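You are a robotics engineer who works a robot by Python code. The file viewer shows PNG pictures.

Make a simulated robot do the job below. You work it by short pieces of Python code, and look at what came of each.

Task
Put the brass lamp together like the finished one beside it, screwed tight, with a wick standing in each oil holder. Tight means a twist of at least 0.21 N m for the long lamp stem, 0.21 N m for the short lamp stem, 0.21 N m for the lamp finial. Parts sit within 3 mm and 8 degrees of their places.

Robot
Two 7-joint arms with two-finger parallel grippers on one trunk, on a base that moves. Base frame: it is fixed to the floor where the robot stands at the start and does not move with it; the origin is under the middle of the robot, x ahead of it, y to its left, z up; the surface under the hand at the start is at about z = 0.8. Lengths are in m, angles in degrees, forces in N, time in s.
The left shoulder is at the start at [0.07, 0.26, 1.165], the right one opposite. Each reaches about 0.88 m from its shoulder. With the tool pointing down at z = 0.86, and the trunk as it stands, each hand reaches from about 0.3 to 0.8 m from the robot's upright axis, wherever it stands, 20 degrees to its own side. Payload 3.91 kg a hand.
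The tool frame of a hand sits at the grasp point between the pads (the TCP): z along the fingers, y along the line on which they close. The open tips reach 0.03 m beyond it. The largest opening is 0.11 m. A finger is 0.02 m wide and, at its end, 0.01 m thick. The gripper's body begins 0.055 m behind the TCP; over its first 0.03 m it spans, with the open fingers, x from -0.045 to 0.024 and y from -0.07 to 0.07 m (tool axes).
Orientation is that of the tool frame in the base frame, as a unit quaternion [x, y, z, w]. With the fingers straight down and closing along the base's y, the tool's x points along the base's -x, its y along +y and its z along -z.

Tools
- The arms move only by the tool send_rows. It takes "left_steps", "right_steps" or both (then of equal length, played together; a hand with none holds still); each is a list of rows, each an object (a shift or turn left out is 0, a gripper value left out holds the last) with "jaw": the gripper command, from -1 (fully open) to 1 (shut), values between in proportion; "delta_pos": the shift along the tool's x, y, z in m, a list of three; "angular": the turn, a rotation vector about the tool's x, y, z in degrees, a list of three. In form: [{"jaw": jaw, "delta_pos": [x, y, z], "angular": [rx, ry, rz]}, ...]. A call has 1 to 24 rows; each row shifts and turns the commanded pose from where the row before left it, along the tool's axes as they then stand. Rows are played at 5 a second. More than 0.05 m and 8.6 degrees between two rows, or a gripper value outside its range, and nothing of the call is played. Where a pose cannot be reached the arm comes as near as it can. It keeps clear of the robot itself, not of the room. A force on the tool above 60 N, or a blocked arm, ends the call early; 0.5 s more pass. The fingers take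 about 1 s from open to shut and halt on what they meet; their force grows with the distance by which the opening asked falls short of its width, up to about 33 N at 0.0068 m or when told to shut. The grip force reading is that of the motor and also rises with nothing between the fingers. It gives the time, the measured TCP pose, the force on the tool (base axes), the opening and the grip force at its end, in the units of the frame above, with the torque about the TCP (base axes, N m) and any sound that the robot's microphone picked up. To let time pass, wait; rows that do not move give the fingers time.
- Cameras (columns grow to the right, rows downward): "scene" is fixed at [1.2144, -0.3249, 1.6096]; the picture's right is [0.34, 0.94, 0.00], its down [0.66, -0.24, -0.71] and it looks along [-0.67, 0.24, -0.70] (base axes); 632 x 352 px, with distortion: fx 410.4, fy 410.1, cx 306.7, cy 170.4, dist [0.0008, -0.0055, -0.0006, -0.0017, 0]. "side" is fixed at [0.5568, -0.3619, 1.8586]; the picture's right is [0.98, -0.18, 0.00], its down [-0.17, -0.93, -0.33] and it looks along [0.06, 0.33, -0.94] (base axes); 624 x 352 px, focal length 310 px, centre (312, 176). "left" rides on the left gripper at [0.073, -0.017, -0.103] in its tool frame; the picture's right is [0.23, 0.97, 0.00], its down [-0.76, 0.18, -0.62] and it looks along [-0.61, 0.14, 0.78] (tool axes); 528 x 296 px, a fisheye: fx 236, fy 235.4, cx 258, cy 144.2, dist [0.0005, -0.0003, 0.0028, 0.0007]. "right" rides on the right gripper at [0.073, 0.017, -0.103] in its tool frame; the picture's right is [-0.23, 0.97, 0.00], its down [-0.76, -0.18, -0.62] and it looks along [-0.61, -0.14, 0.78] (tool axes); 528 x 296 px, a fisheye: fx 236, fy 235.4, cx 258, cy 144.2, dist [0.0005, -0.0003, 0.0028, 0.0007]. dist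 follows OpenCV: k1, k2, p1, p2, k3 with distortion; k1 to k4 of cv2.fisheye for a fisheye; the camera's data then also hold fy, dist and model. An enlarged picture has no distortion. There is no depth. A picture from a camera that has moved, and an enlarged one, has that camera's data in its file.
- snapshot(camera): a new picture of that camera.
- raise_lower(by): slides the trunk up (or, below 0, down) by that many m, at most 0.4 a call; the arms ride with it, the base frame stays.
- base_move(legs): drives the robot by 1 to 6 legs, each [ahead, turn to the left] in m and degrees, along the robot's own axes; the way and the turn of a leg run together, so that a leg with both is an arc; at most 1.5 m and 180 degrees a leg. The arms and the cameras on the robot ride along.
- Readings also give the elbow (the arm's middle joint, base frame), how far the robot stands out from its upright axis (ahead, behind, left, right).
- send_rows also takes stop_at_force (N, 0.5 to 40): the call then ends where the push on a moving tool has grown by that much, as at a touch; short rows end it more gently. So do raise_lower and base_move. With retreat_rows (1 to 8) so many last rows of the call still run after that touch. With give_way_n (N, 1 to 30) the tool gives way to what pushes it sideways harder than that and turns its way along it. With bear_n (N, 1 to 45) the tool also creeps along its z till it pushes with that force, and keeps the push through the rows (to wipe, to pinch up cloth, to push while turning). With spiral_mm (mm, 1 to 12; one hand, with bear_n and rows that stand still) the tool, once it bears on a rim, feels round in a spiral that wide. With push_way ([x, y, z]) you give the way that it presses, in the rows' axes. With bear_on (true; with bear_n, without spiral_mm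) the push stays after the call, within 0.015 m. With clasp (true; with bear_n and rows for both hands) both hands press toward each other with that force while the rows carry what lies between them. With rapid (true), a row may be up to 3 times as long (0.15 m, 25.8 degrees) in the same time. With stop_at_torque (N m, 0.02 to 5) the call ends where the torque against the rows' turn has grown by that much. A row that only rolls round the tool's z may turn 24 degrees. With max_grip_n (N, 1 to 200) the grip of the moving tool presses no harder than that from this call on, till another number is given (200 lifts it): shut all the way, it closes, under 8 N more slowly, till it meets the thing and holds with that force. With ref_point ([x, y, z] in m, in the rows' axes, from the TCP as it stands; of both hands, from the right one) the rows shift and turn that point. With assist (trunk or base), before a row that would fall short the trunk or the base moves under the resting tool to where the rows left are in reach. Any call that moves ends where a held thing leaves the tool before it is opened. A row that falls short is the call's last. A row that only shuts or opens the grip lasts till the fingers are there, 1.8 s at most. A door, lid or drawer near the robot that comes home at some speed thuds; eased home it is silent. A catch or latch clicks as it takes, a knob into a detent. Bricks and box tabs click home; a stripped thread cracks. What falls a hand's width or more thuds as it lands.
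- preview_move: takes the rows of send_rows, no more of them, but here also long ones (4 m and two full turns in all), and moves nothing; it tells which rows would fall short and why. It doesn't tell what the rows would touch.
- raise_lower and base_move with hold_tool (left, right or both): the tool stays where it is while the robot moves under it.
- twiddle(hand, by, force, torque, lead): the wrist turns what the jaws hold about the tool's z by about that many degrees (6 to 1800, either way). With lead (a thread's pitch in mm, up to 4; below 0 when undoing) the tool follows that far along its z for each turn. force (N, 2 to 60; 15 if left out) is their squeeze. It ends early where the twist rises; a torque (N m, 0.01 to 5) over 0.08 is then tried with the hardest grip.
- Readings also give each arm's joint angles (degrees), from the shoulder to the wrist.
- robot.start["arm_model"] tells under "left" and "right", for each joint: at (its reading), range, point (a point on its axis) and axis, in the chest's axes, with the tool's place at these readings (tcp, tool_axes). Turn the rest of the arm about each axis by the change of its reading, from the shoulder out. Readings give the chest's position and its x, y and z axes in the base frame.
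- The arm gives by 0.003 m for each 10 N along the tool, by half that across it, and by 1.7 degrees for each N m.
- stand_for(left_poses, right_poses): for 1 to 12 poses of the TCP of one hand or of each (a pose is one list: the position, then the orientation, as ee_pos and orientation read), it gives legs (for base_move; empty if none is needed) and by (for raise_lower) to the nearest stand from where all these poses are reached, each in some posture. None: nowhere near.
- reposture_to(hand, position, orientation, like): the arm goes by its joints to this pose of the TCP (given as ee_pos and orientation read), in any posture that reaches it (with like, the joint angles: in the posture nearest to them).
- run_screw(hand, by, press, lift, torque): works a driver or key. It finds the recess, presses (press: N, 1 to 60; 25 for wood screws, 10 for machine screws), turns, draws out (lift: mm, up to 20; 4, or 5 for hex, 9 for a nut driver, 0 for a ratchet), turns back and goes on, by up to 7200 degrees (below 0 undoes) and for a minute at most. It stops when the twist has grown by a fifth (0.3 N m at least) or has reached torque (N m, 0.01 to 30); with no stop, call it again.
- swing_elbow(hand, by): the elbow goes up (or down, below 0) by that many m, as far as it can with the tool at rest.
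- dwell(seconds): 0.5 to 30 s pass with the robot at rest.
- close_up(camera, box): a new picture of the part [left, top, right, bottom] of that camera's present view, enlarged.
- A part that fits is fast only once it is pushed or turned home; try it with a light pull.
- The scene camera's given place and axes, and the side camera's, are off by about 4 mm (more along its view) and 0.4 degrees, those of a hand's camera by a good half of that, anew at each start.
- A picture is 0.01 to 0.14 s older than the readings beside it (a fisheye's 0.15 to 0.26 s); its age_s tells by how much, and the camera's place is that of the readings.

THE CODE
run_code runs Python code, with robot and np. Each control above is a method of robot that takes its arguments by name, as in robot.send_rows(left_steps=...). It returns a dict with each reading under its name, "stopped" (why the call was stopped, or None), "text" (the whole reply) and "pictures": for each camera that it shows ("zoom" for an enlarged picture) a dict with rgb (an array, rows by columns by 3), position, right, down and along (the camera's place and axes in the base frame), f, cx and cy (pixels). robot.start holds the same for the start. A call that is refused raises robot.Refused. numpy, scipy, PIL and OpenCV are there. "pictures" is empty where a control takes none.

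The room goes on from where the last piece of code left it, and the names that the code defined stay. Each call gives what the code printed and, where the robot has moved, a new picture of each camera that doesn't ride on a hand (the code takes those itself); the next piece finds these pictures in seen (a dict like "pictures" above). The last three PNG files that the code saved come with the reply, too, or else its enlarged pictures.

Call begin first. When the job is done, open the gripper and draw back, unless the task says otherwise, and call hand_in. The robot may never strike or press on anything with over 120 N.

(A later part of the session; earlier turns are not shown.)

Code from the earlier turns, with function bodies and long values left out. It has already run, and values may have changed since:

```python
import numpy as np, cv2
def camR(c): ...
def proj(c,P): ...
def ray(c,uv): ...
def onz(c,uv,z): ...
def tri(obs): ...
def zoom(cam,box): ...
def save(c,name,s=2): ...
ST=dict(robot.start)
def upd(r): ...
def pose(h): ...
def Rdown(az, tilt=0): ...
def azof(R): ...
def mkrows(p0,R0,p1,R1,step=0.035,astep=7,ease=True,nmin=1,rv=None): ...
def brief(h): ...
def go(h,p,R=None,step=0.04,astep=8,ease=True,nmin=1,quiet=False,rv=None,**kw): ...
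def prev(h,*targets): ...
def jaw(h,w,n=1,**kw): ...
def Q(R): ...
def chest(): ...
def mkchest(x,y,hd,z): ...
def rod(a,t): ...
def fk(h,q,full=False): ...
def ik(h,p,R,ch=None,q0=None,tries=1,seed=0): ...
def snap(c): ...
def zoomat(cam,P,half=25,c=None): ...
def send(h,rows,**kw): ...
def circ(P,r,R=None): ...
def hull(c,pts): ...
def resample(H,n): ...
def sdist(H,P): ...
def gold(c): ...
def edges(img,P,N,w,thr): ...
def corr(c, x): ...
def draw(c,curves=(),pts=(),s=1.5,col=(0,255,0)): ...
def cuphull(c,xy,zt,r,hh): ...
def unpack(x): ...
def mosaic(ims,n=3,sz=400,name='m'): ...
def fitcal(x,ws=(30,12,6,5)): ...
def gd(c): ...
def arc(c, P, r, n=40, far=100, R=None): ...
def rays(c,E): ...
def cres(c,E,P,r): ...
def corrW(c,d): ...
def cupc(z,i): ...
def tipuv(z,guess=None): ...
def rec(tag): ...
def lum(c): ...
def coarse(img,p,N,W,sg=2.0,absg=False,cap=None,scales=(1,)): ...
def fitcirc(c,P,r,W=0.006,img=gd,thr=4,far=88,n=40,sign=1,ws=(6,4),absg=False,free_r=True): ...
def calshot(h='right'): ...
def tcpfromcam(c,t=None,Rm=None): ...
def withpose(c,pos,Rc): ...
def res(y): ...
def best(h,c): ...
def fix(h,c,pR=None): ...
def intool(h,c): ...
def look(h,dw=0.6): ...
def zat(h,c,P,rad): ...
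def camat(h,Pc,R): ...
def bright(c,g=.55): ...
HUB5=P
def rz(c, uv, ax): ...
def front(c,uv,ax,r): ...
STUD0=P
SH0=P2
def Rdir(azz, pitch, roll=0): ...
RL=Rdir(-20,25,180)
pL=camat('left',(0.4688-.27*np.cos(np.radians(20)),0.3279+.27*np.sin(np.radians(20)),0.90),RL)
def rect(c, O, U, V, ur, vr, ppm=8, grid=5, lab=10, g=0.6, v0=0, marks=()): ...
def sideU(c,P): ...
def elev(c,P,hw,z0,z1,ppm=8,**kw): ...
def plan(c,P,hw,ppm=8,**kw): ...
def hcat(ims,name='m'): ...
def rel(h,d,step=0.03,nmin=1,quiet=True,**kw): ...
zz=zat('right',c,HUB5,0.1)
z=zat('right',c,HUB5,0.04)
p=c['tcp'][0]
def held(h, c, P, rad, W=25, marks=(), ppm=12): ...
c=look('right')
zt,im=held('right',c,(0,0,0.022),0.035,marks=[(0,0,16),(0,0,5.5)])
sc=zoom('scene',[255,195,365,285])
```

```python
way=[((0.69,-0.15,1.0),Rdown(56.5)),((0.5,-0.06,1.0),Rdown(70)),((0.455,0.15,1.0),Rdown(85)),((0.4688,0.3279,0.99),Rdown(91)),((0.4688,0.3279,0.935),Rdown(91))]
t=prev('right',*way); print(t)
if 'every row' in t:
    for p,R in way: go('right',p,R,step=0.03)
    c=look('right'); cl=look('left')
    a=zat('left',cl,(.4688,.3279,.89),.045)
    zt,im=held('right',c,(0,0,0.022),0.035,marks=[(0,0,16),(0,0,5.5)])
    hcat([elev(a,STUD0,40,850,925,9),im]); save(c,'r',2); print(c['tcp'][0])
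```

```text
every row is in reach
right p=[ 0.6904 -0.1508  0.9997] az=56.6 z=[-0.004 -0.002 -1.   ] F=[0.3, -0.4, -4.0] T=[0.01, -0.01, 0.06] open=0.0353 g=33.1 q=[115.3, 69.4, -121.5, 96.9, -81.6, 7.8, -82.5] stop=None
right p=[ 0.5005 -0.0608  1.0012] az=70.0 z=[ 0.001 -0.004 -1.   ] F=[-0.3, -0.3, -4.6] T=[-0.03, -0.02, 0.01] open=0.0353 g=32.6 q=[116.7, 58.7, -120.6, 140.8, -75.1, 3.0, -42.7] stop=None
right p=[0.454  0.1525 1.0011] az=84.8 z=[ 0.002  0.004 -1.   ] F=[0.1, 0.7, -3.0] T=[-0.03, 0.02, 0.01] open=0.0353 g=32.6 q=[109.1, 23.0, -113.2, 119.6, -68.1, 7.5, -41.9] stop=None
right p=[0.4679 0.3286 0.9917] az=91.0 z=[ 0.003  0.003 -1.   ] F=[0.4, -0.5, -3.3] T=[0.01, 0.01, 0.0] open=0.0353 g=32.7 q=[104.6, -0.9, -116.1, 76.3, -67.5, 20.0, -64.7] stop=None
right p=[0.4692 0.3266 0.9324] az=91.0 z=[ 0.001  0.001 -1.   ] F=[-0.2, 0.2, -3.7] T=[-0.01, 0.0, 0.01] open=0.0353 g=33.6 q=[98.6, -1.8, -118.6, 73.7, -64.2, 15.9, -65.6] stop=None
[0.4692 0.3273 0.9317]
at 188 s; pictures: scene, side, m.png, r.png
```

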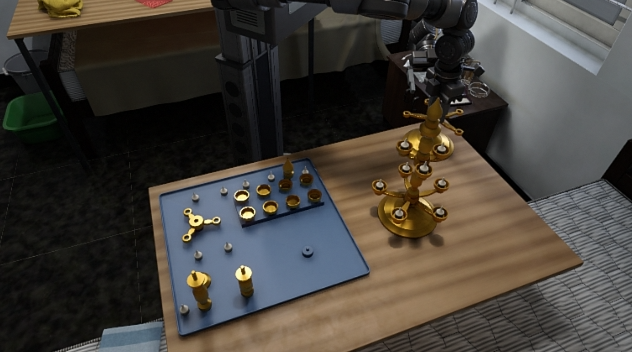

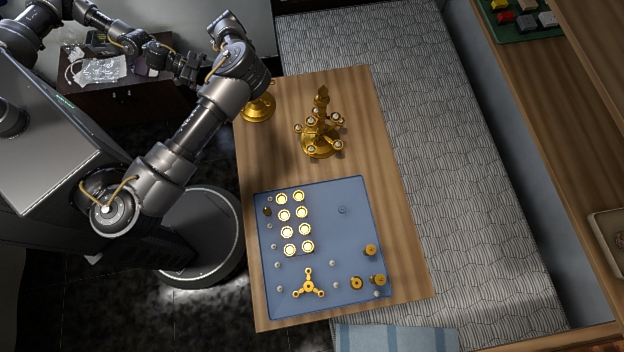

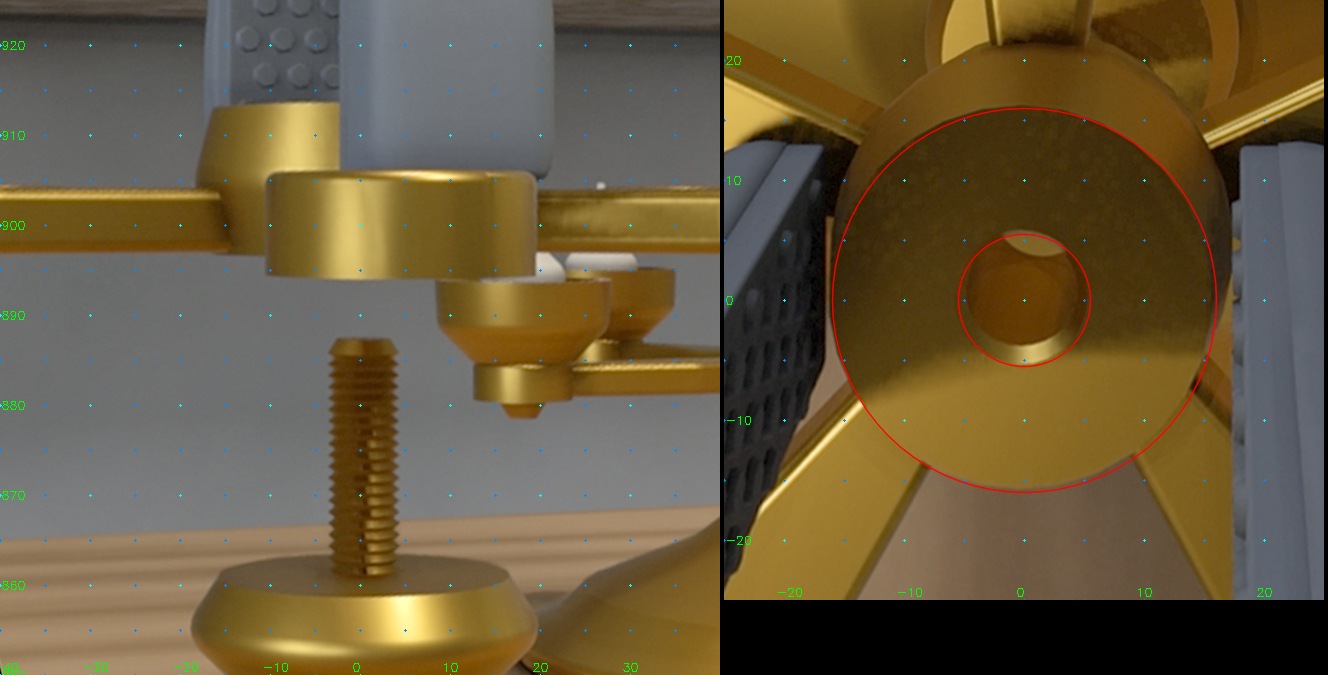

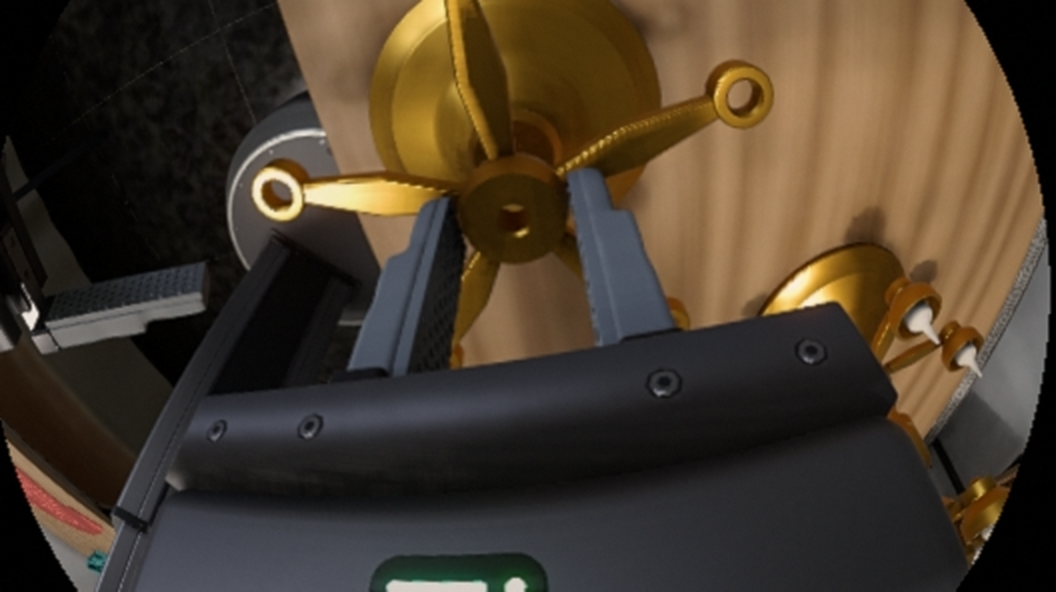

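```python
z=zat('right',c,(0.4688,0.3279,0.83),0.09); z2=zat('right',c,SH0,0.03)
p,R=c['tcp']; print('hub',p+R@np.array([0.0002,0,0.022]))
sc=zoom('scene',[395,90,475,165])
hcat([plan(z,[.4688,.3279,.803],85,4.2,grid=10,lab=20,marks=[(0,0,74)]),plan(z2,SH0,25,14,marks=[(0,0,16),(0,0,19)])],'m')
hcat([elev(sc,STUD0,100,790,960,5,grid=10,lab=20)],'s')
```

```text
hub [0.4692 0.3275 0.9097]
at 188 s; pictures: m.png, s.png
```

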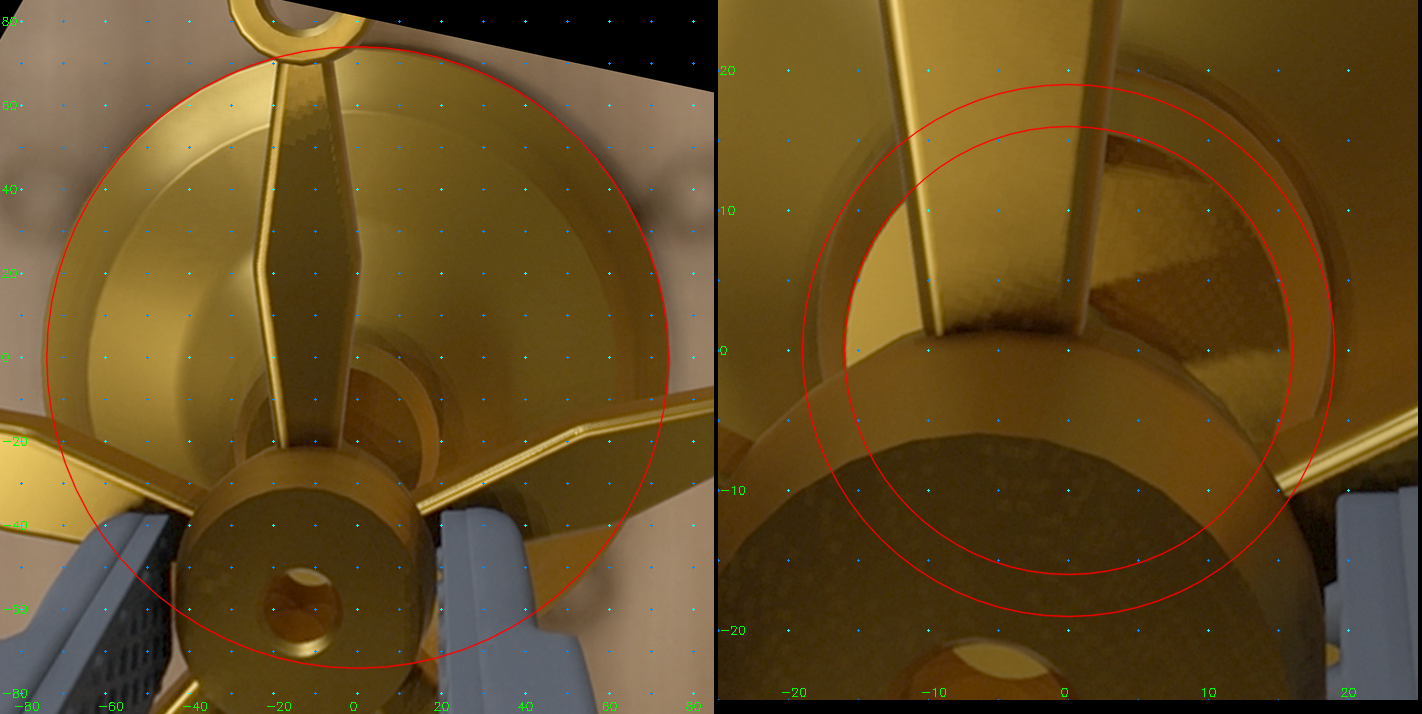

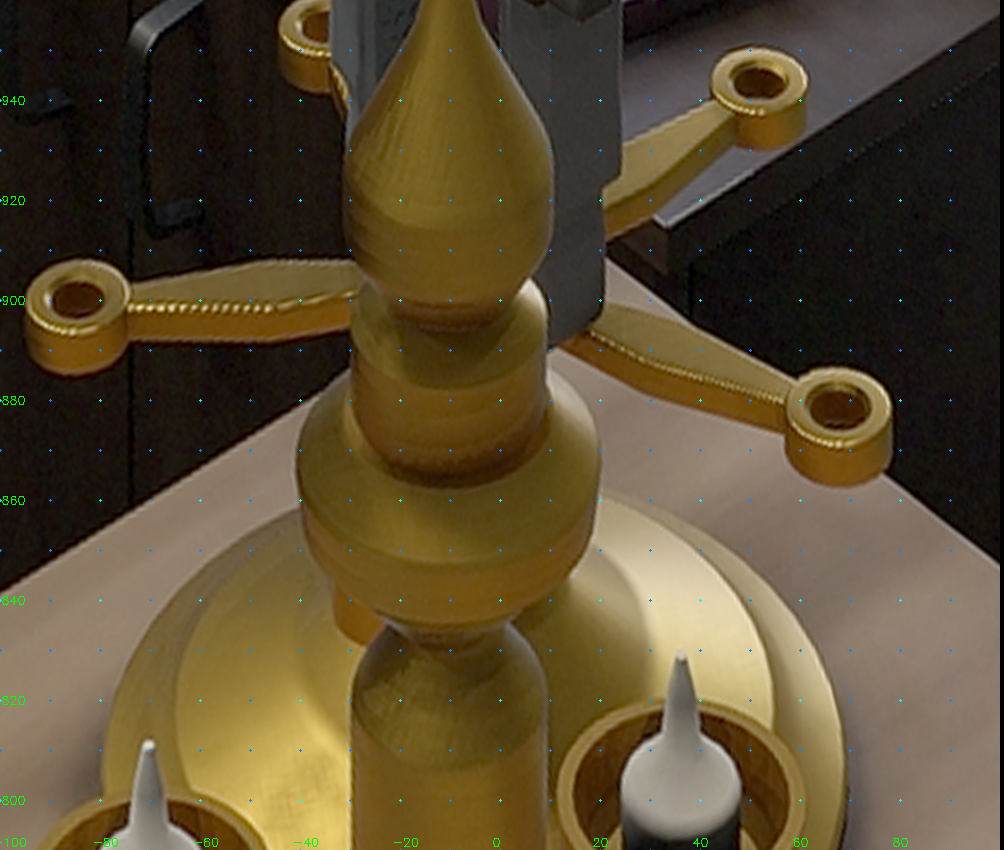

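```python
print(brief('right'))
rel('right',(-0.0004,-0.0006,-0.004),quiet=False)
r=rel('right',(0,0,-0.014),step=0.002,ease=False,stop_at_force=4,quiet=False)
cl=look('left'); print(brief('right')); a=zat('left',cl,(.4688,.3279,.89),.045); hcat([elev(a,STUD0,40,850,925,9)])
```

```text
right p=[0.4693 0.3265 0.9327] az=91.0 z=[ 0.001  0.001 -1.   ] F=[0.4, 0.0, -4.3] T=[0.02, -0.04, 0.0] open=0.0353 g=33.3 q=[98.7, -1.8, -118.6, 73.7, -64.3, 16.0, -65.6] stop=None
right p=[0.4682 0.3281 0.9288] az=91.0 z=[ 0.001  0.001 -1.   ] F=[-0.2, -0.1, -3.2] T=[-0.02, 0.0, 0.0] open=0.0353 g=33.2 q=[98.3, -1.8, -118.7, 73.7, -64.0, 15.7, -65.6] stop=None
right p=[0.469  0.3249 0.9146] az=91.0 z=[ 0.001  0.001 -1.   ] F=[-0.1, 0.0, -4.2] T=[-0.03, 0.03, -0.02] open=0.0353 g=32.2 q=[96.8, -2.0, -119.4, 72.9, -63.3, 14.7, -66.0] stop=None
right p=[0.4691 0.3249 0.9148] az=91.0 z=[ 0.001  0.001 -1.   ] F=[-0.7, 0.4, -3.1] T=[0.02, 0.0, 0.01] open=0.0353 g=32.9 q=[96.8, -2.0, -119.3, 72.9, -63.2, 14.7, -66.0] stop=None
at 191 s; pictures: scene, side, m.png
```

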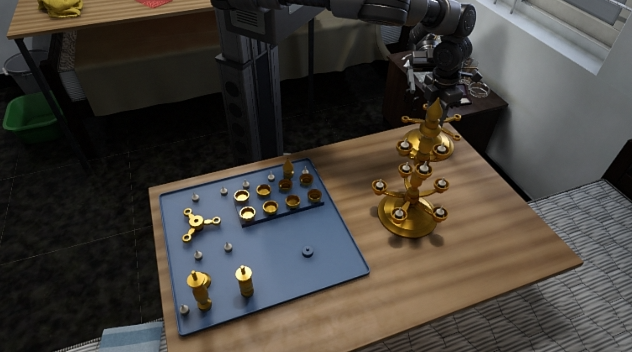

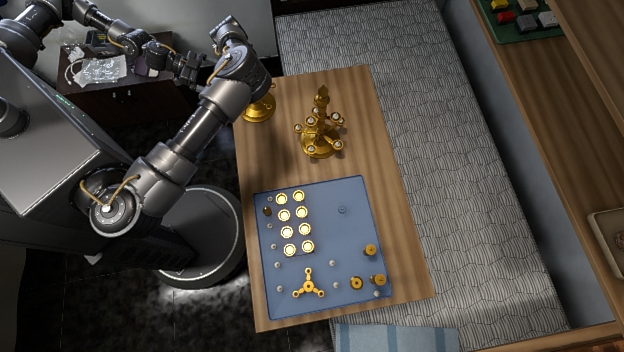

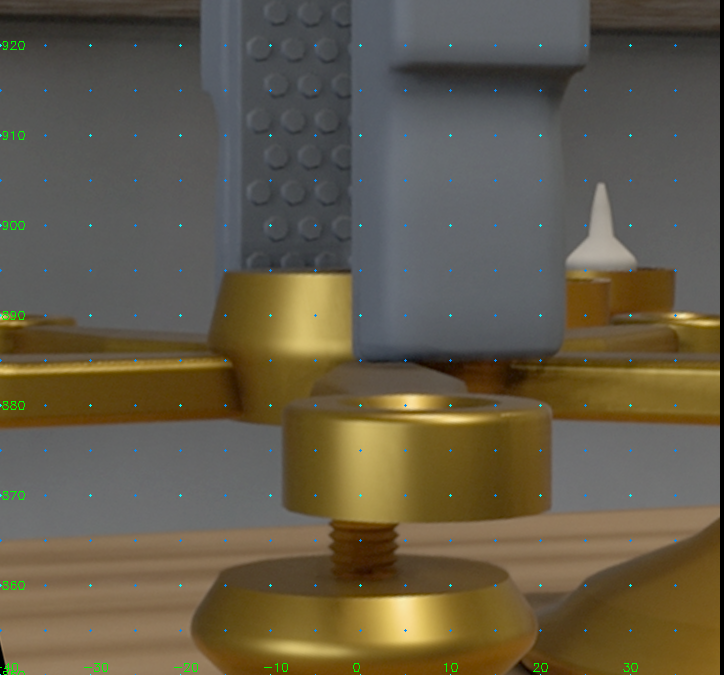

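```python
r=rel('right',(0,0,-0.022),step=0.002,ease=False,stop_at_force=5,quiet=False)
cl=look('left'); print(brief('right')); a=zat('left',cl,(.4688,.3279,.88),.045); hcat([elev(a,STUD0,40,840,915,9)])
```

```text
STOPPED stopped in row 11 (right hand): the force on the tool changed by as much as was asked; the commanded pose now lies on the row's line, as far along as the tool got
right p=[0.4686 0.3277 0.8969] az=91.1 z=[ 0.001 -0.004 -1.   ] F=[-0.2, 0.0, -2.7] T=[-0.02, 0.0, 0.03] open=0.0353 g=33.3 q=[96.1, -3.1, -121.9, 71.4, -61.0, 15.7, -65.9] stop=stopped in row 11 (right hand): the force on the tool changed by as much as was asked; the commanded pose now lies on the row's line, as far along as the tool got
right p=[0.4685 0.3272 0.8969] az=91.1 z=[ 0.001 -0.004 -1.   ] F=[-0.3, 0.1, -2.1] T=[0.01, 0.01, -0.01] open=0.0353 g=33.2 q=[96.1, -3.0, -121.9, 71.7, -61.0, 15.6, -65.8] stop=None
at 195 s; pictures: scene, side, m.png
```

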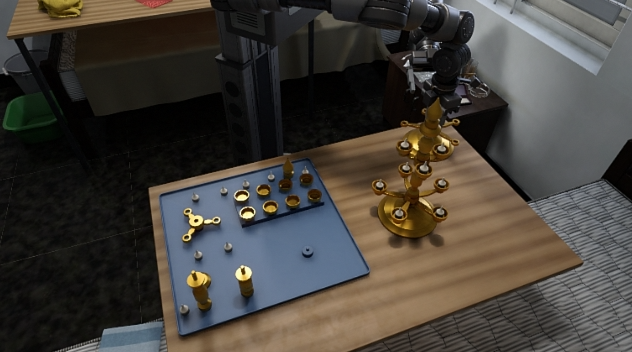

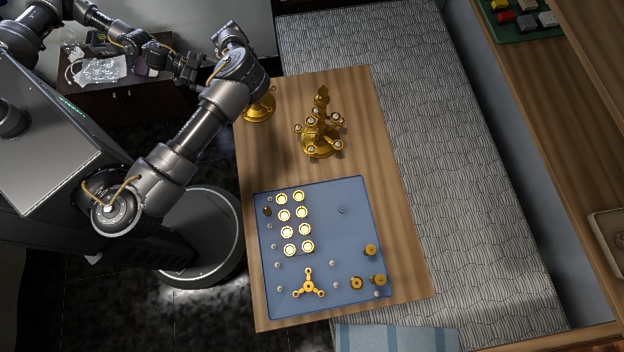

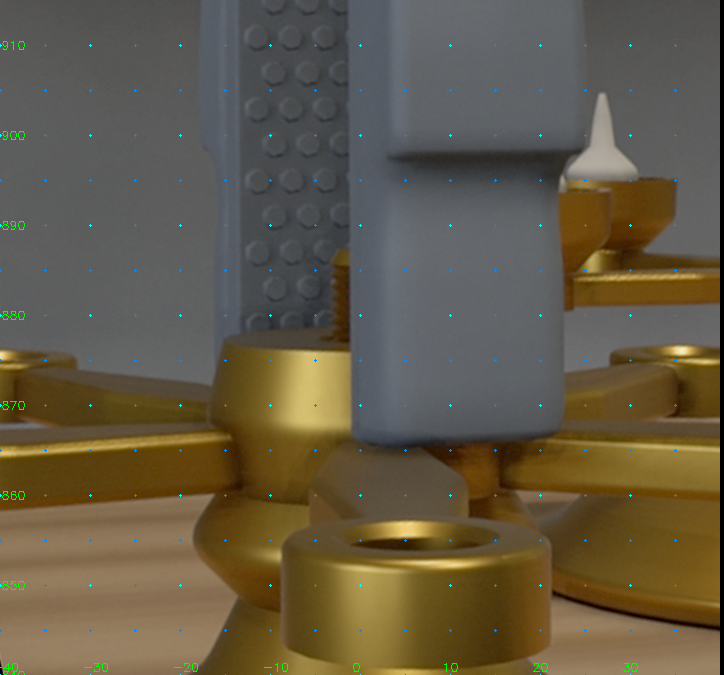

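```python
jaw('right',0.048); print(brief('right'))
rel('right',(0,0,0.06),step=0.02)
c=look('right'); cl=look('left')
a=zat('left',cl,(.4688,.3279,.88),.045); z=zat('right',c,(.4688,.3279,.875),.1); z2=zat('right',c,(.4688,.3279,.88),.025)
hcat([elev(a,STUD0,40,840,915,8),plan(z,[.4688,.3279,.8675],100,3.2,grid=10,lab=20,marks=[(80.5*np.cos(t),80.5*np.sin(t),10) for t in np.radians(91+72*np.arange(5))])])
```

```text
right p=[0.4686 0.3273 0.8968] az=91.1 z=[ 0.    -0.006 -1.   ] F=[0.4, 0.5, -0.3] T=[0.04, -0.03, 0.0] open=0.0482 g=0.1 q=[96.0, -3.0, -121.9, 71.5, -61.0, 15.7, -65.9] stop=None
at 198 s; pictures: scene, side, m.png
```

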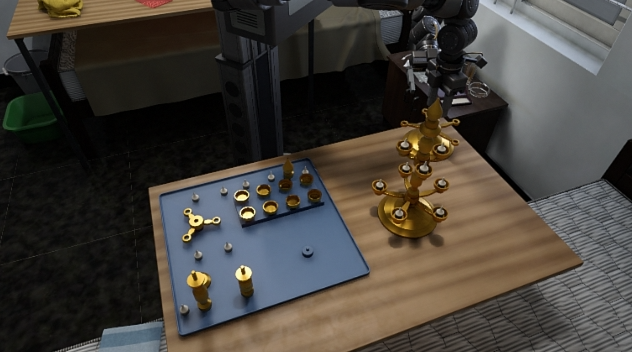

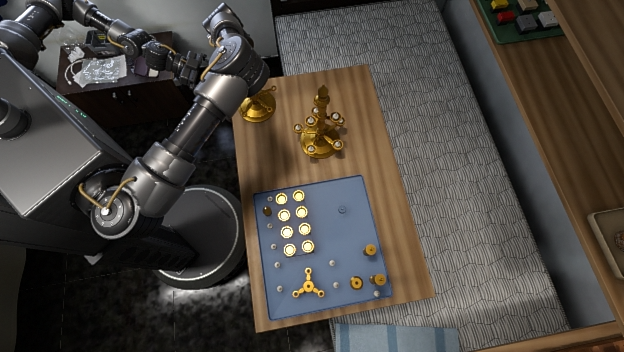

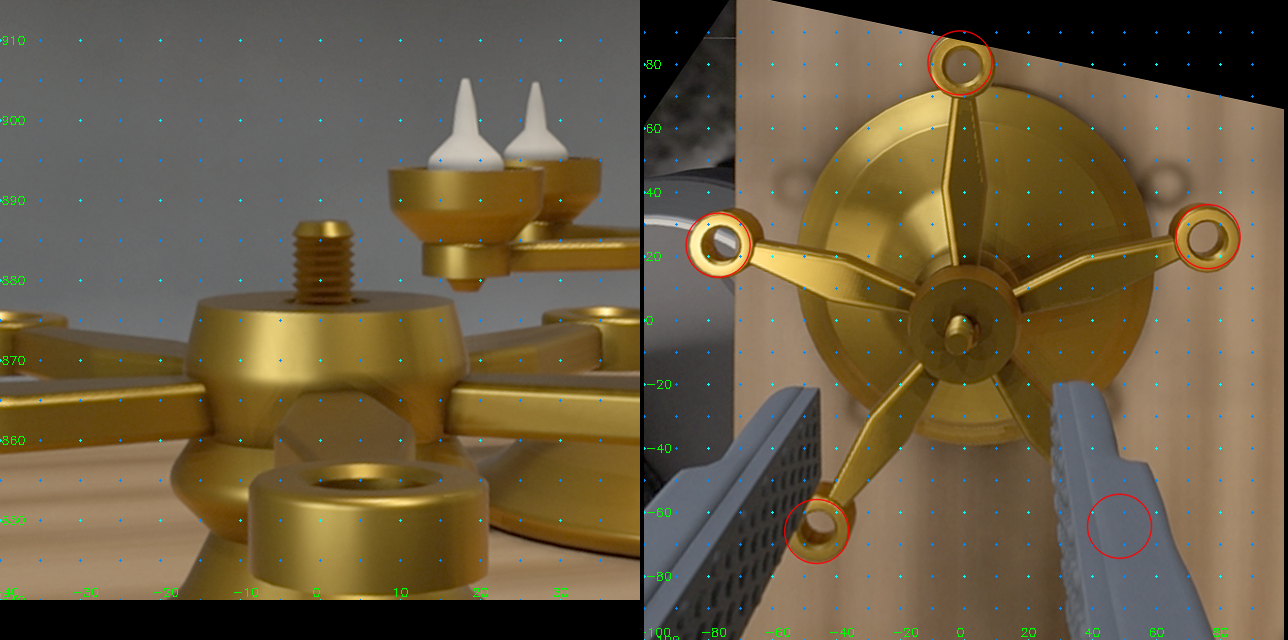

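```python
def path(h,way,step=0.04,check=True,quiet=True):
    if check:
        t=prev(h,*way)
        if 'every row' not in t: print(t); raise RuntimeError('path')
    for p,R in way: go(h,p,R,step=step,quiet=True)
    print(brief(h),'elbow',ST[h+'_elbow'])
jaw('right',0.06)
LS=np.array([0.7585,-0.385,0.912]); SS=np.array([0.758,-0.295,0.88])
path('right',[((0.46,0.25,1.03),Rdown(60)),((0.47,0.08,1.03),Rdown(20)),((0.58,-0.15,1.03),Rdown(-30)),((0.75,-0.37,1.0),Rdown(-100))])
c1=look('right'); zL1=zat('right',c1,LS,0.035); zS1=zat('right',c1,SS,0.035); save(c1,'r',2)
R=Rdown(-170,25); path('right',[((0.68,-0.37,0.955),R)])
c2=look('right'); zL2=zat('right',c2,LS,0.035); zS2=zat('right',c2,SS,0.035); zL3=zat('right',c2,LS-[0,0,.04],0.08); zS3=zat('right',c2,SS-[0,0,.03],0.06)
mosaic([bright(z) for z in (zL1,zL2,zS1,zS2)],2,528)
hcat([elev(zL3,LS,30,795,945,6),elev(zS3,SS,30,795,945,6)],'e')
```

```text
right hand would fall short: row 4 (row 4: joint 3, 5 at its end (1 is at the shoulder); short by 0.227 m and 56.0 degrees; another posture of the arm reaches the last pose; with assist the robot looks for a place from which the rows are in reach)
Traceback (most recent call last):
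  File "code43", line 10, in <module>
    path('right',[((0.46,0.25,1.03),Rdown(60)),((0.47,0.08,1.03),Rdown(20)),((0.58,-0.15,1.03),Rdown(-30)),((0.75,-0.37,1.0),Rdown(-100))])
    ~~~~^^^^^^^^^^^^^^^^^^^^^^^^^^^^^^^^^^^^^^^^^^^^^^^^^^^^^^^^^^^^^^^^^^^^^^^^^^^^^^^^^^^^^^^^^^^^^^^^^^^^^^^^^^^^^^^^^^^^^^^^^^^^^^^^^^^
  File "code43", line 5, in path
    if 'every row' not in t: print(t); raise RuntimeError('path')
                                       ^^^^^^^^^^^^^^^^^^^^^^^^^^
RuntimeError: path
at 199 s; pictures: scene, side
```

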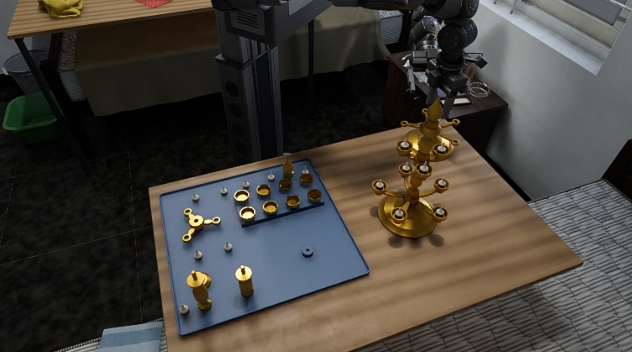

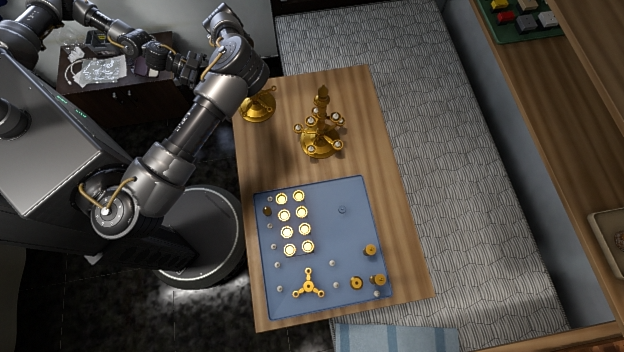

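```python
for hd,z in [(38.5,1.245),(38.5,1.33),(38.5,1.41),(25,1.3)]:
    print('---',hd,z)
    for p in [(0.58,-0.15,1.03),(0.75,-0.37,1.0),(0.7585,-0.385,0.91),(0.757,-0.425,0.855),(0.455,-0.36,0.855),(0.455,-0.1,0.86),(0.469,0.328,1.02),(0.39,0.35,0.9),(0.469,0.41,0.9)]:
        print(p,ik('right',p,Rdown(-30),mkchest(0,0,hd,z)))
    print('L',ik('left',pL,RL,mkchest(0,0,hd,z),q0=ST['left_joint angles']))
```

```text
--- 38.5 1.245
(0.58, -0.15, 1.03) (array([ 135.,   75., -133.,  126.,  -84.,    9.,   27.]), 0.0, 0.0, array([ 0.52, -0.38,  1.32]))
(0.75, -0.37, 1.0) (array([ 127.,   79., -137.,   60.,  -84.,   11.,  -42.]), 0.0, 0.0, array([ 0.51, -0.39,  1.28]))
(0.7585, -0.385, 0.91) (array([  89.,   78., -110.,   51.,  -73.,   13.,  -46.]), 0.0, 11.0, array([ 0.53, -0.38,  1.23]))
(0.757, -0.425, 0.855) (array([  73.,   74., -107.,   38.,  -64.,   22.,  -52.]), 0.0, 20.0, array([ 0.54, -0.36,  1.2 ]))
(0.455, -0.36, 0.855) (array([ 39., 108., -97., 126., -34., -16., -13.]), 0.0, 18.0, array([ 0.4 , -0.49,  1.31]))
(0.455, -0.1, 0.86) (array([  85.,   62., -120.,  138.,  -68.,  -26.,   51.]), 0.0, 6.0, array([ 0.57, -0.28,  1.21]))
(0.469, 0.328, 1.02) (array([ 110.,   -2., -121.,   78.,  -63.,   26.,   59.]), 0.0, 21.0, array([0.47, 0.09, 1.36]))
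(0.39, 0.35, 0.9) (array([  94.,   -9., -117.,   74.,  -65.,   11.,   63.]), 0.0, 14.0, array([0.45, 0.14, 1.26]))
(0.469, 0.41, 0.9) (array([  91.,  -22., -137.,   36.,  -58.,   37.,   47.]), 0.0, 1.0, array([0.39, 0.18, 1.23]))
L (array([ 52.,  47., -83., 115.,  -9., -17.,  62.]), 0.0, 29.0, array([-0.09,  0.59,  1.08]))
--- 38.5 1.33
(0.58, -0.15, 1.03) (array([ 107.,   77., -118.,  123.,  -78.,   -3.,   23.]), 0.0, 6.0, array([ 0.53, -0.37,  1.35]))
(0.75, -0.37, 1.0) (array([  91.,   80., -109.,   58.,  -75.,   10.,  -42.]), 0.0, 9.0, array([ 0.52, -0.39,  1.32]))
(0.7585, -0.385, 0.91) (array([  67.,   72., -101.,   43.,  -62.,   18.,  -45.]), 0.0, 22.0, array([ 0.54, -0.35,  1.27]))
(0.757, -0.425, 0.855) (array([  58.,   64., -117.,   26.,  -44.,   39.,  -39.]), 0.0, 24.0, array([ 0.54, -0.32,  1.22]))
(0.455, -0.36, 0.855) (array([ -2.,  96., -73., 116., -15., -19., -15.]), 0.0, 28.0, array([ 0.46, -0.45,  1.34]))
(0.455, -0.1, 0.86) (array([  61.,   61., -105.,  125.,  -62.,  -34.,   36.]), 0.0, 19.0, array([ 0.55, -0.3 ,  1.22]))
(0.469, 0.328, 1.02) (array([  99.,   -2., -119.,   73.,  -64.,   17.,   55.]), 0.0, 20.0, array([0.48, 0.1 , 1.37]))
(0.39, 0.35, 0.9) (array([  81.,  -10., -114.,   62.,  -66.,    2.,   53.]), 0.0, 13.0, array([0.44, 0.14, 1.26]))
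(0.469, 0.41, 0.9) (array([  82.,  -23., -147.,   31.,  -46.,   37.,   53.]), 0.71, 0.0, array([0.38, 0.18, 1.25]))
L (array([ 31.,  40., -63., 103., -16., -10.,  46.]), 0.0, 41.0, array([-0.11,  0.53,  1.07]))
--- 38.5 1.41
(0.58, -0.15, 1.03) (array([  82.,   75., -106.,  116.,  -69.,  -12.,   18.]), 0.0, 15.0, array([ 0.54, -0.36,  1.38]))
(0.75, -0.37, 1.0) (array([ 69.,  75., -98.,  51., -63.,  13., -42.]), 0.0, 21.0, array([ 0.53, -0.37,  1.36]))
(0.7585, -0.385, 0.91) (array([  56.,   61., -112.,   27.,  -45.,   33.,  -38.]), 0.0, 25.0, array([ 0.55, -0.3 ,  1.28]))
(0.757, -0.425, 0.855) (array([  40.,   54., -136.,   10.,    0.,   51.,    4.]), 1.03, 8.0, array([ 0.51, -0.3 ,  1.21]))
(0.455, -0.36, 0.855) (array([ -4.,  84., -71., 103., -15., -18., -19.]), 0.0, 41.0, array([ 0.45, -0.45,  1.34]))
(0.455, -0.1, 0.86) (array([ 40.,  58., -90., 111., -55., -37.,  19.]), 0.0, 29.0, array([ 0.52, -0.31,  1.24]))
(0.469, 0.328, 1.02) (array([  87.,   -3., -117.,   64.,  -65.,    9.,   48.]), 0.0, 19.0, array([0.48, 0.11, 1.38]))
(0.39, 0.35, 0.9) (array([  66.,  -13., -103.,   41.,  -68.,  -10.,   33.]), 0.0, 10.0, array([0.4 , 0.14, 1.26]))
(0.469, 0.41, 0.9) (array([  70.,  -23., -147.,   21.,  -43.,   32.,   48.]), 2.49, 0.0, array([0.36, 0.16, 1.27]))
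L (array([ 31.,  36., -73.,  89.,  -6.,  -0.,  41.]), 0.0, 55.0, array([-0.1 ,  0.51,  1.14]))
--- 25 1.3
(0.58, -0.15, 1.03) (array([ 111.,   52., -124.,  114.,  -70.,    5.,   24.]), 0.0, 14.0, array([ 0.51, -0.36,  1.38]))
(0.75, -0.37, 1.0) (array([  98.,   55., -124.,   49.,  -72.,   21.,  -39.]), 0.0, 12.0, array([ 0.51, -0.37,  1.32]))
(0.7585, -0.385, 0.91) (array([  82.,   48., -123.,   31.,  -63.,   30.,  -43.]), 0.0, 21.0, array([ 0.53, -0.33,  1.25]))
(0.757, -0.425, 0.855) (array([  73.,   44., -143.,   21.,  -38.,   49.,  -27.]), 0.0, 4.0, array([ 0.52, -0.32,  1.19]))
(0.455, -0.36, 0.855) (array([ 26.,  86., -67., 117., -54., -21., -12.]), 0.0, 27.0, array([ 0.36, -0.53,  1.26]))
(0.455, -0.1, 0.86) (array([  78.,   43., -116.,  121.,  -64.,  -24.,   39.]), 0.0, 20.0, array([ 0.53, -0.3 ,  1.23]))
(0.469, 0.328, 1.02) (array([  97.,  -23., -115.,   46.,  -73.,   24.,   36.]), 0.27, 0.0, array([0.4 , 0.09, 1.33]))
(0.39, 0.35, 0.9) (array([ 72., -23., -88.,  43., -79., -17.,  28.]), 1.81, 0.0, array([0.39, 0.09, 1.2 ]))
(0.469, 0.41, 0.9) (array([ 58., -23., -37.,  30., -58., -65., -27.]), 5.53, 0.0, array([0.38, 0.07, 1.14]))
L (array([ 26.,  59., -67., 117.,   1., -15.,  51.]), 0.0, 27.0, array([-0.08,  0.59,  1.11]))
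at 199 s; pictures: none, as the robot has not moved
```

```python
upd(robot.raise_lower(by=0.085,hold_tool='left')); print(brief('left')); print(brief('right'))
path('right',[((0.46,0.25,1.04),Rdown(60)),((0.47,0.08,1.03),Rdown(20)),((0.58,-0.15,1.0),Rdown(-30)),((0.75,-0.37,1.0),Rdown(-100))])
c1=look('right'); zL1=zat('right',c1,LS,0.035); zS1=zat('right',c1,SS,0.035); save(c1,'r',2)
R=Rdown(-170,25); path('right',[((0.68,-0.37,1.0),R),((0.68,-0.37,0.955),R)])
c2=look('right'); zL2=zat('right',c2,LS,0.035); zS2=zat('right',c2,SS,0.035); zL3=zat('right',c2,LS-[0,0,.04],0.08); zS3=zat('right',c2,SS-[0,0,.03],0.06)
mosaic([bright(z) for z in (zL1,zL2,zS1,zS2)],2,528)
hcat([elev(zL3,LS,30,795,945,6),elev(zS3,SS,30,795,945,6)],'e')
```

```text
left p=[0.3393 0.3934 0.9221] az=160.3 z=[ 0.855 -0.303 -0.42 ] F=[-0.2, 0.2, 0.3] T=[0.0, -0.02, 0.0] open=0.1103 g=0.1 q=[59.8, 41.5, -111.9, 103.3, 15.3, -10.6, 60.4] stop=None
right p=[0.467  0.3268 1.0426] az=91.1 z=[-0.001 -0.007 -1.   ] F=[0.0, -0.3, 0.1] T=[0.0, 0.01, -0.02] open=0.06 g=0.0 q=[101.1, -1.5, -117.3, 74.6, -66.3, 18.0, -65.6] stop=None
right p=[ 0.7484 -0.3684  0.9981] az=-100.0 z=[ 0.002  0.004 -1.   ] F=[-0.5, -0.3, -0.8] T=[0.01, 0.01, 0.01] open=0.06 g=0.0 q=[101.2, 79.5, -123.2, 60.4, -71.3, 12.7, 30.7] stop=None elbow [0.5212, -0.3899, 1.3277]
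right p=[ 0.6808 -0.3714  0.9548] az=-170.1 z=[ 0.419  0.073 -0.905] F=[0.0, -0.6, -0.4] T=[-0.01, -0.02, 0.01] open=0.06 g=0.1 q=[111.7, 109.0, -129.5, 98.5, -47.4, -16.7, 103.2] stop=None elbow [0.3778, -0.5015, 1.2719]
at 215 s; pictures: scene, side, r.png, m.png, e.png
```

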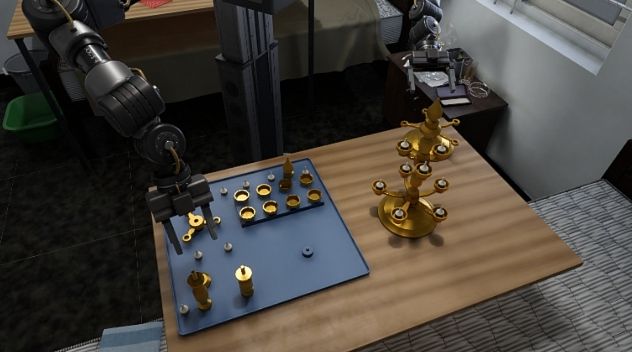

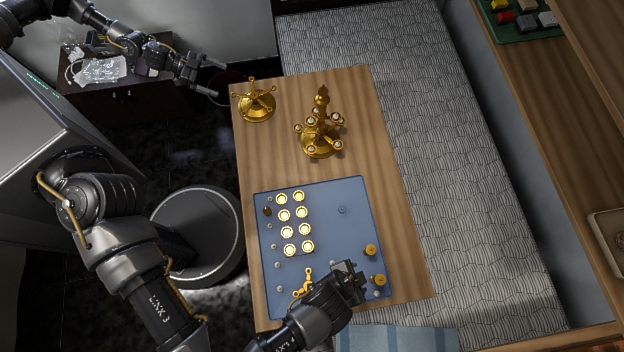

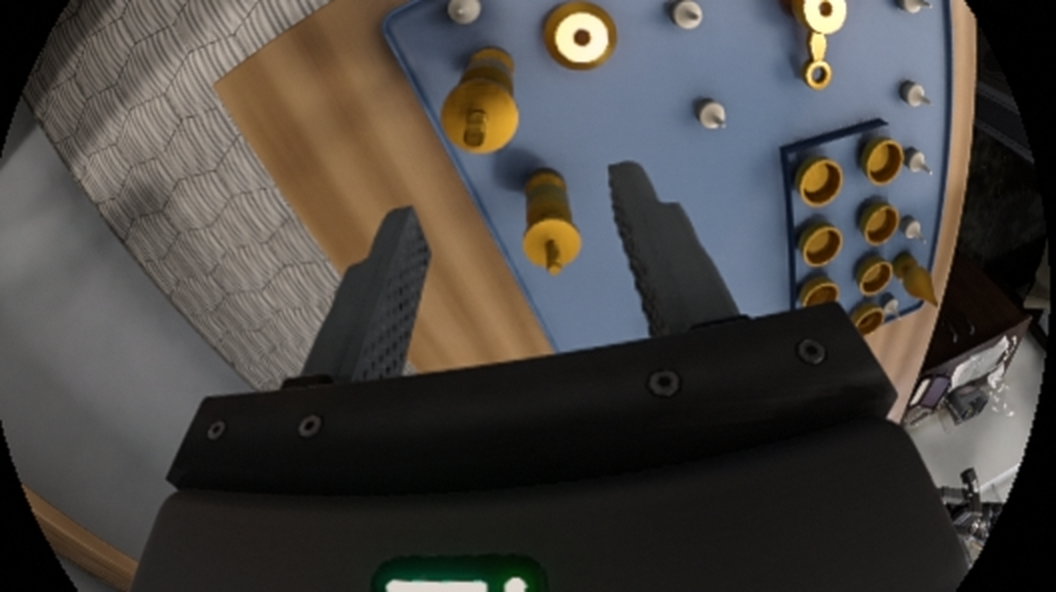

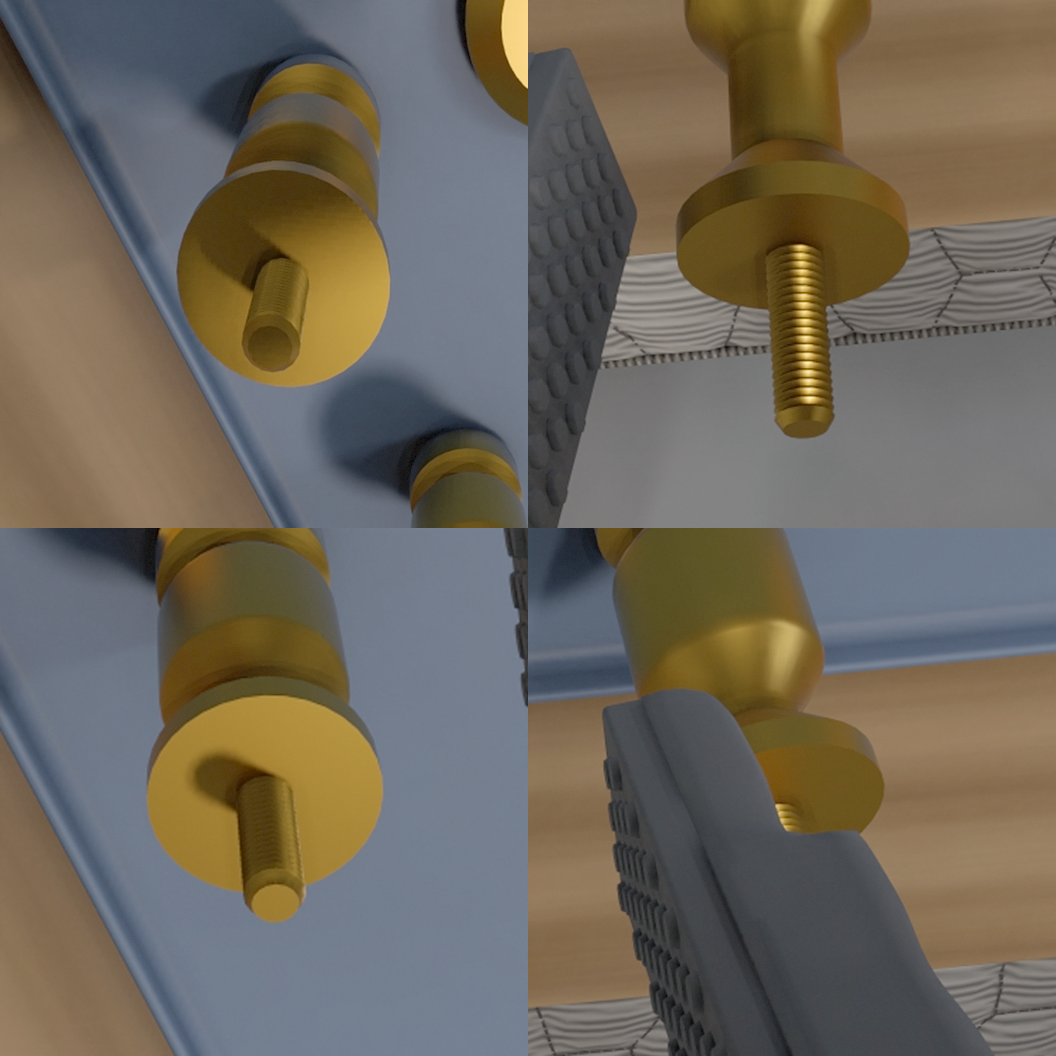

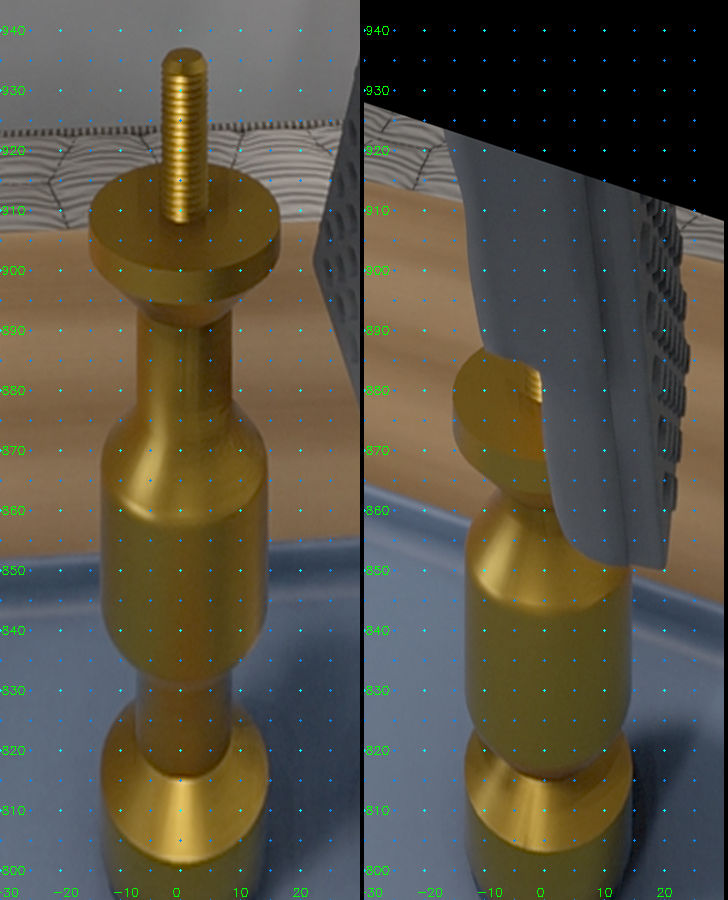

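```python
P,e=tri([(zL1,(270,349)),(zL2,(805-528,429))]); print('stud',P,e)
P2,e=tri([(zL1,(283.5,278)),(zL2,(793-528,251))]); print('disc',P2,e); LS=P2
print('short',onz(zS1,(265,793-528),LS[2]-0.032),onz(zS1,(275,902-528),P[2]-0.032))
jaw('right',0.05)
path('right',[((0.70,-0.375,1.0),Rdown(-150)),((LS[0],LS[1],0.985),Rdown(-100)),((LS[0],LS[1],0.945),Rdown(-100))])
def under(h,P,r,rad=0.03,W=25,ppm=12,marks=None,c=None):
    # plan view of the level P[2], centred under the TCP, in base axes; and the rim fit
    if c is None: c=look(h)
    z=zat(h,c,P,rad); p,R=c['tcp']; O=p+R[:,2]*(P[2]-p[2])/R[2,2]
    o=fitcirc(z,P,r); mk=[(0,0,r),(0,0,.3)]
    im=plan(z,O,W,ppm,marks=mk)
    if o: print('fit',o[0],round(o[1]*1e3,2),o[3],'offset mm',((o[0]-O)*1e3).round(1),'tcp',p)
    return o,O,im,z
o,O,im,z=under('right',LS,0.016); hcat([im,draw(bright(z),[],o[2],1)])
```

```text
stud [ 0.7574 -0.3853  0.9366] [0.0002 0.0002]
disc [ 0.7571 -0.3857  0.91  ] [0.0001 0.0001]
short [ 0.7574 -0.2943  0.878 ] [ 0.7572 -0.2954  0.9046]
right p=[ 0.7572 -0.387   0.9452] az=-100.4 z=[ 0.001 -0.007 -1.   ] F=[0.1, -0.6, -0.5] T=[0.02, 0.01, 0.0] open=0.0503 g=0.0 q=[88.6, 75.2, -125.1, 52.3, -59.6, 20.6, 31.7] stop=None elbow [0.5318, -0.3637, 1.3049]
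fit [ 0.7588 -0.3851  0.91  ] 15.95 30 offset mm [1.1 2.6 0. ] tcp [ 0.7576 -0.3874  0.9452]
at 221 s; pictures: scene, side, m.png
```

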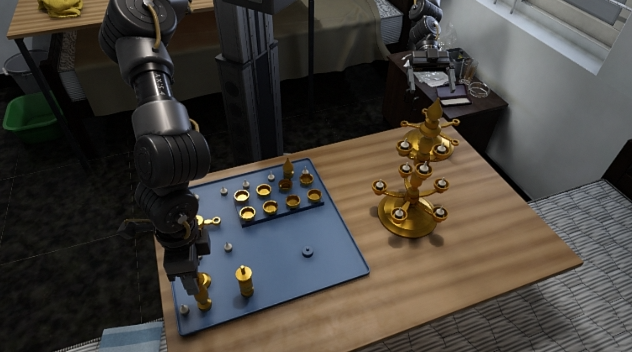

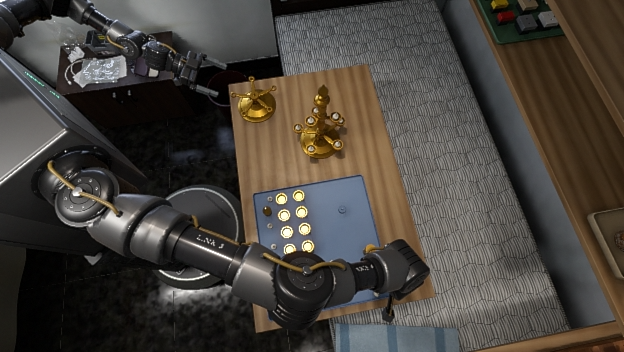

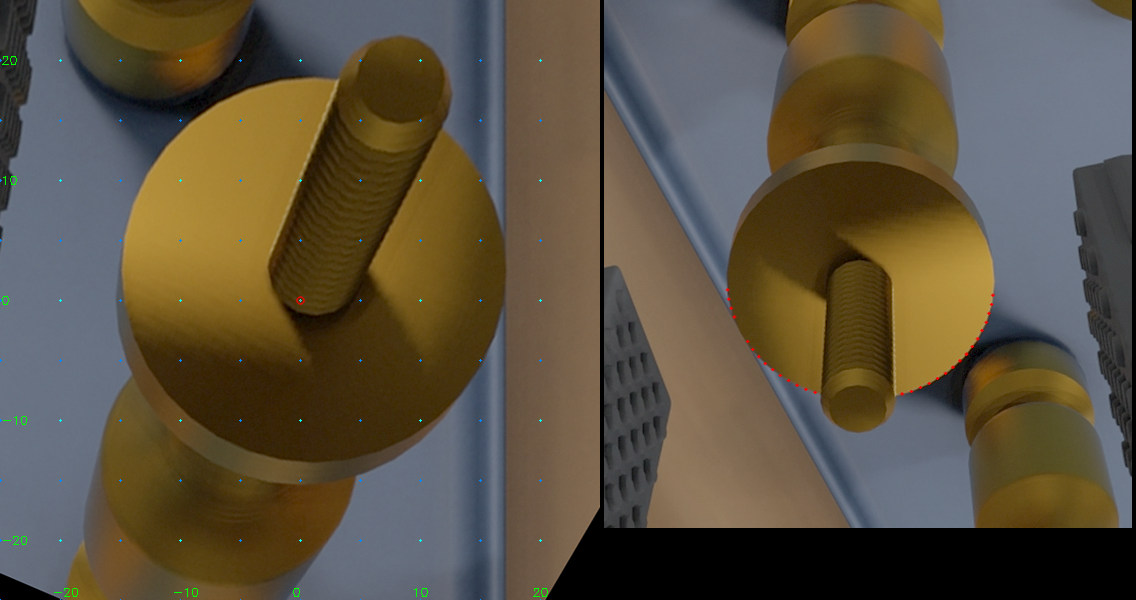

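```python
def under(h,P,r,rad=0.03,W=25,ppm=12,c=None,**kw):
    if c is None: c=look(h)
    z=zat(h,c,P,rad); p,R=c['tcp']; O=p+R[:,2]*(P[2]-p[2])/R[2,2]
    o=fitcirc(z,P,r,**kw); mk=[(0,0,r*1e3),(0,0,.3)]
    im=plan(z,O,W,ppm,marks=mk)
    if o: print('fit',o[0],round(o[1]*1e3,2),o[3],'offset mm',((o[0]-O)*1e3).round(1),'tcp',p,R[:,2].round(3))
    return o,O,im,z
go('right',pose('right')[0]+[0.0011,0.0025,-0.023],Rdown(-100),step=0.01)
o,O,im,z=under('right',LS,0.016); hcat([im,draw(bright(z),[],o[2],1)])
```

```text
right p=[ 0.7599 -0.3837  0.922 ] az=-99.7 z=[-0.004  0.005 -1.   ] F=[0.2, -0.2, -0.8] T=[0.0, -0.02, 0.03] open=0.0503 g=0.0 q=[82.8, 73.0, -124.6, 49.7, -54.7, 23.8, 33.1] stop=None
fit [ 0.7589 -0.3844  0.91  ] 16.01 19 offset mm [-0.5 -1.1  0. ] tcp [ 0.7595 -0.3834  0.9222] [-0.001  0.004 -1.   ]
at 223 s; pictures: scene, side, m.png
```

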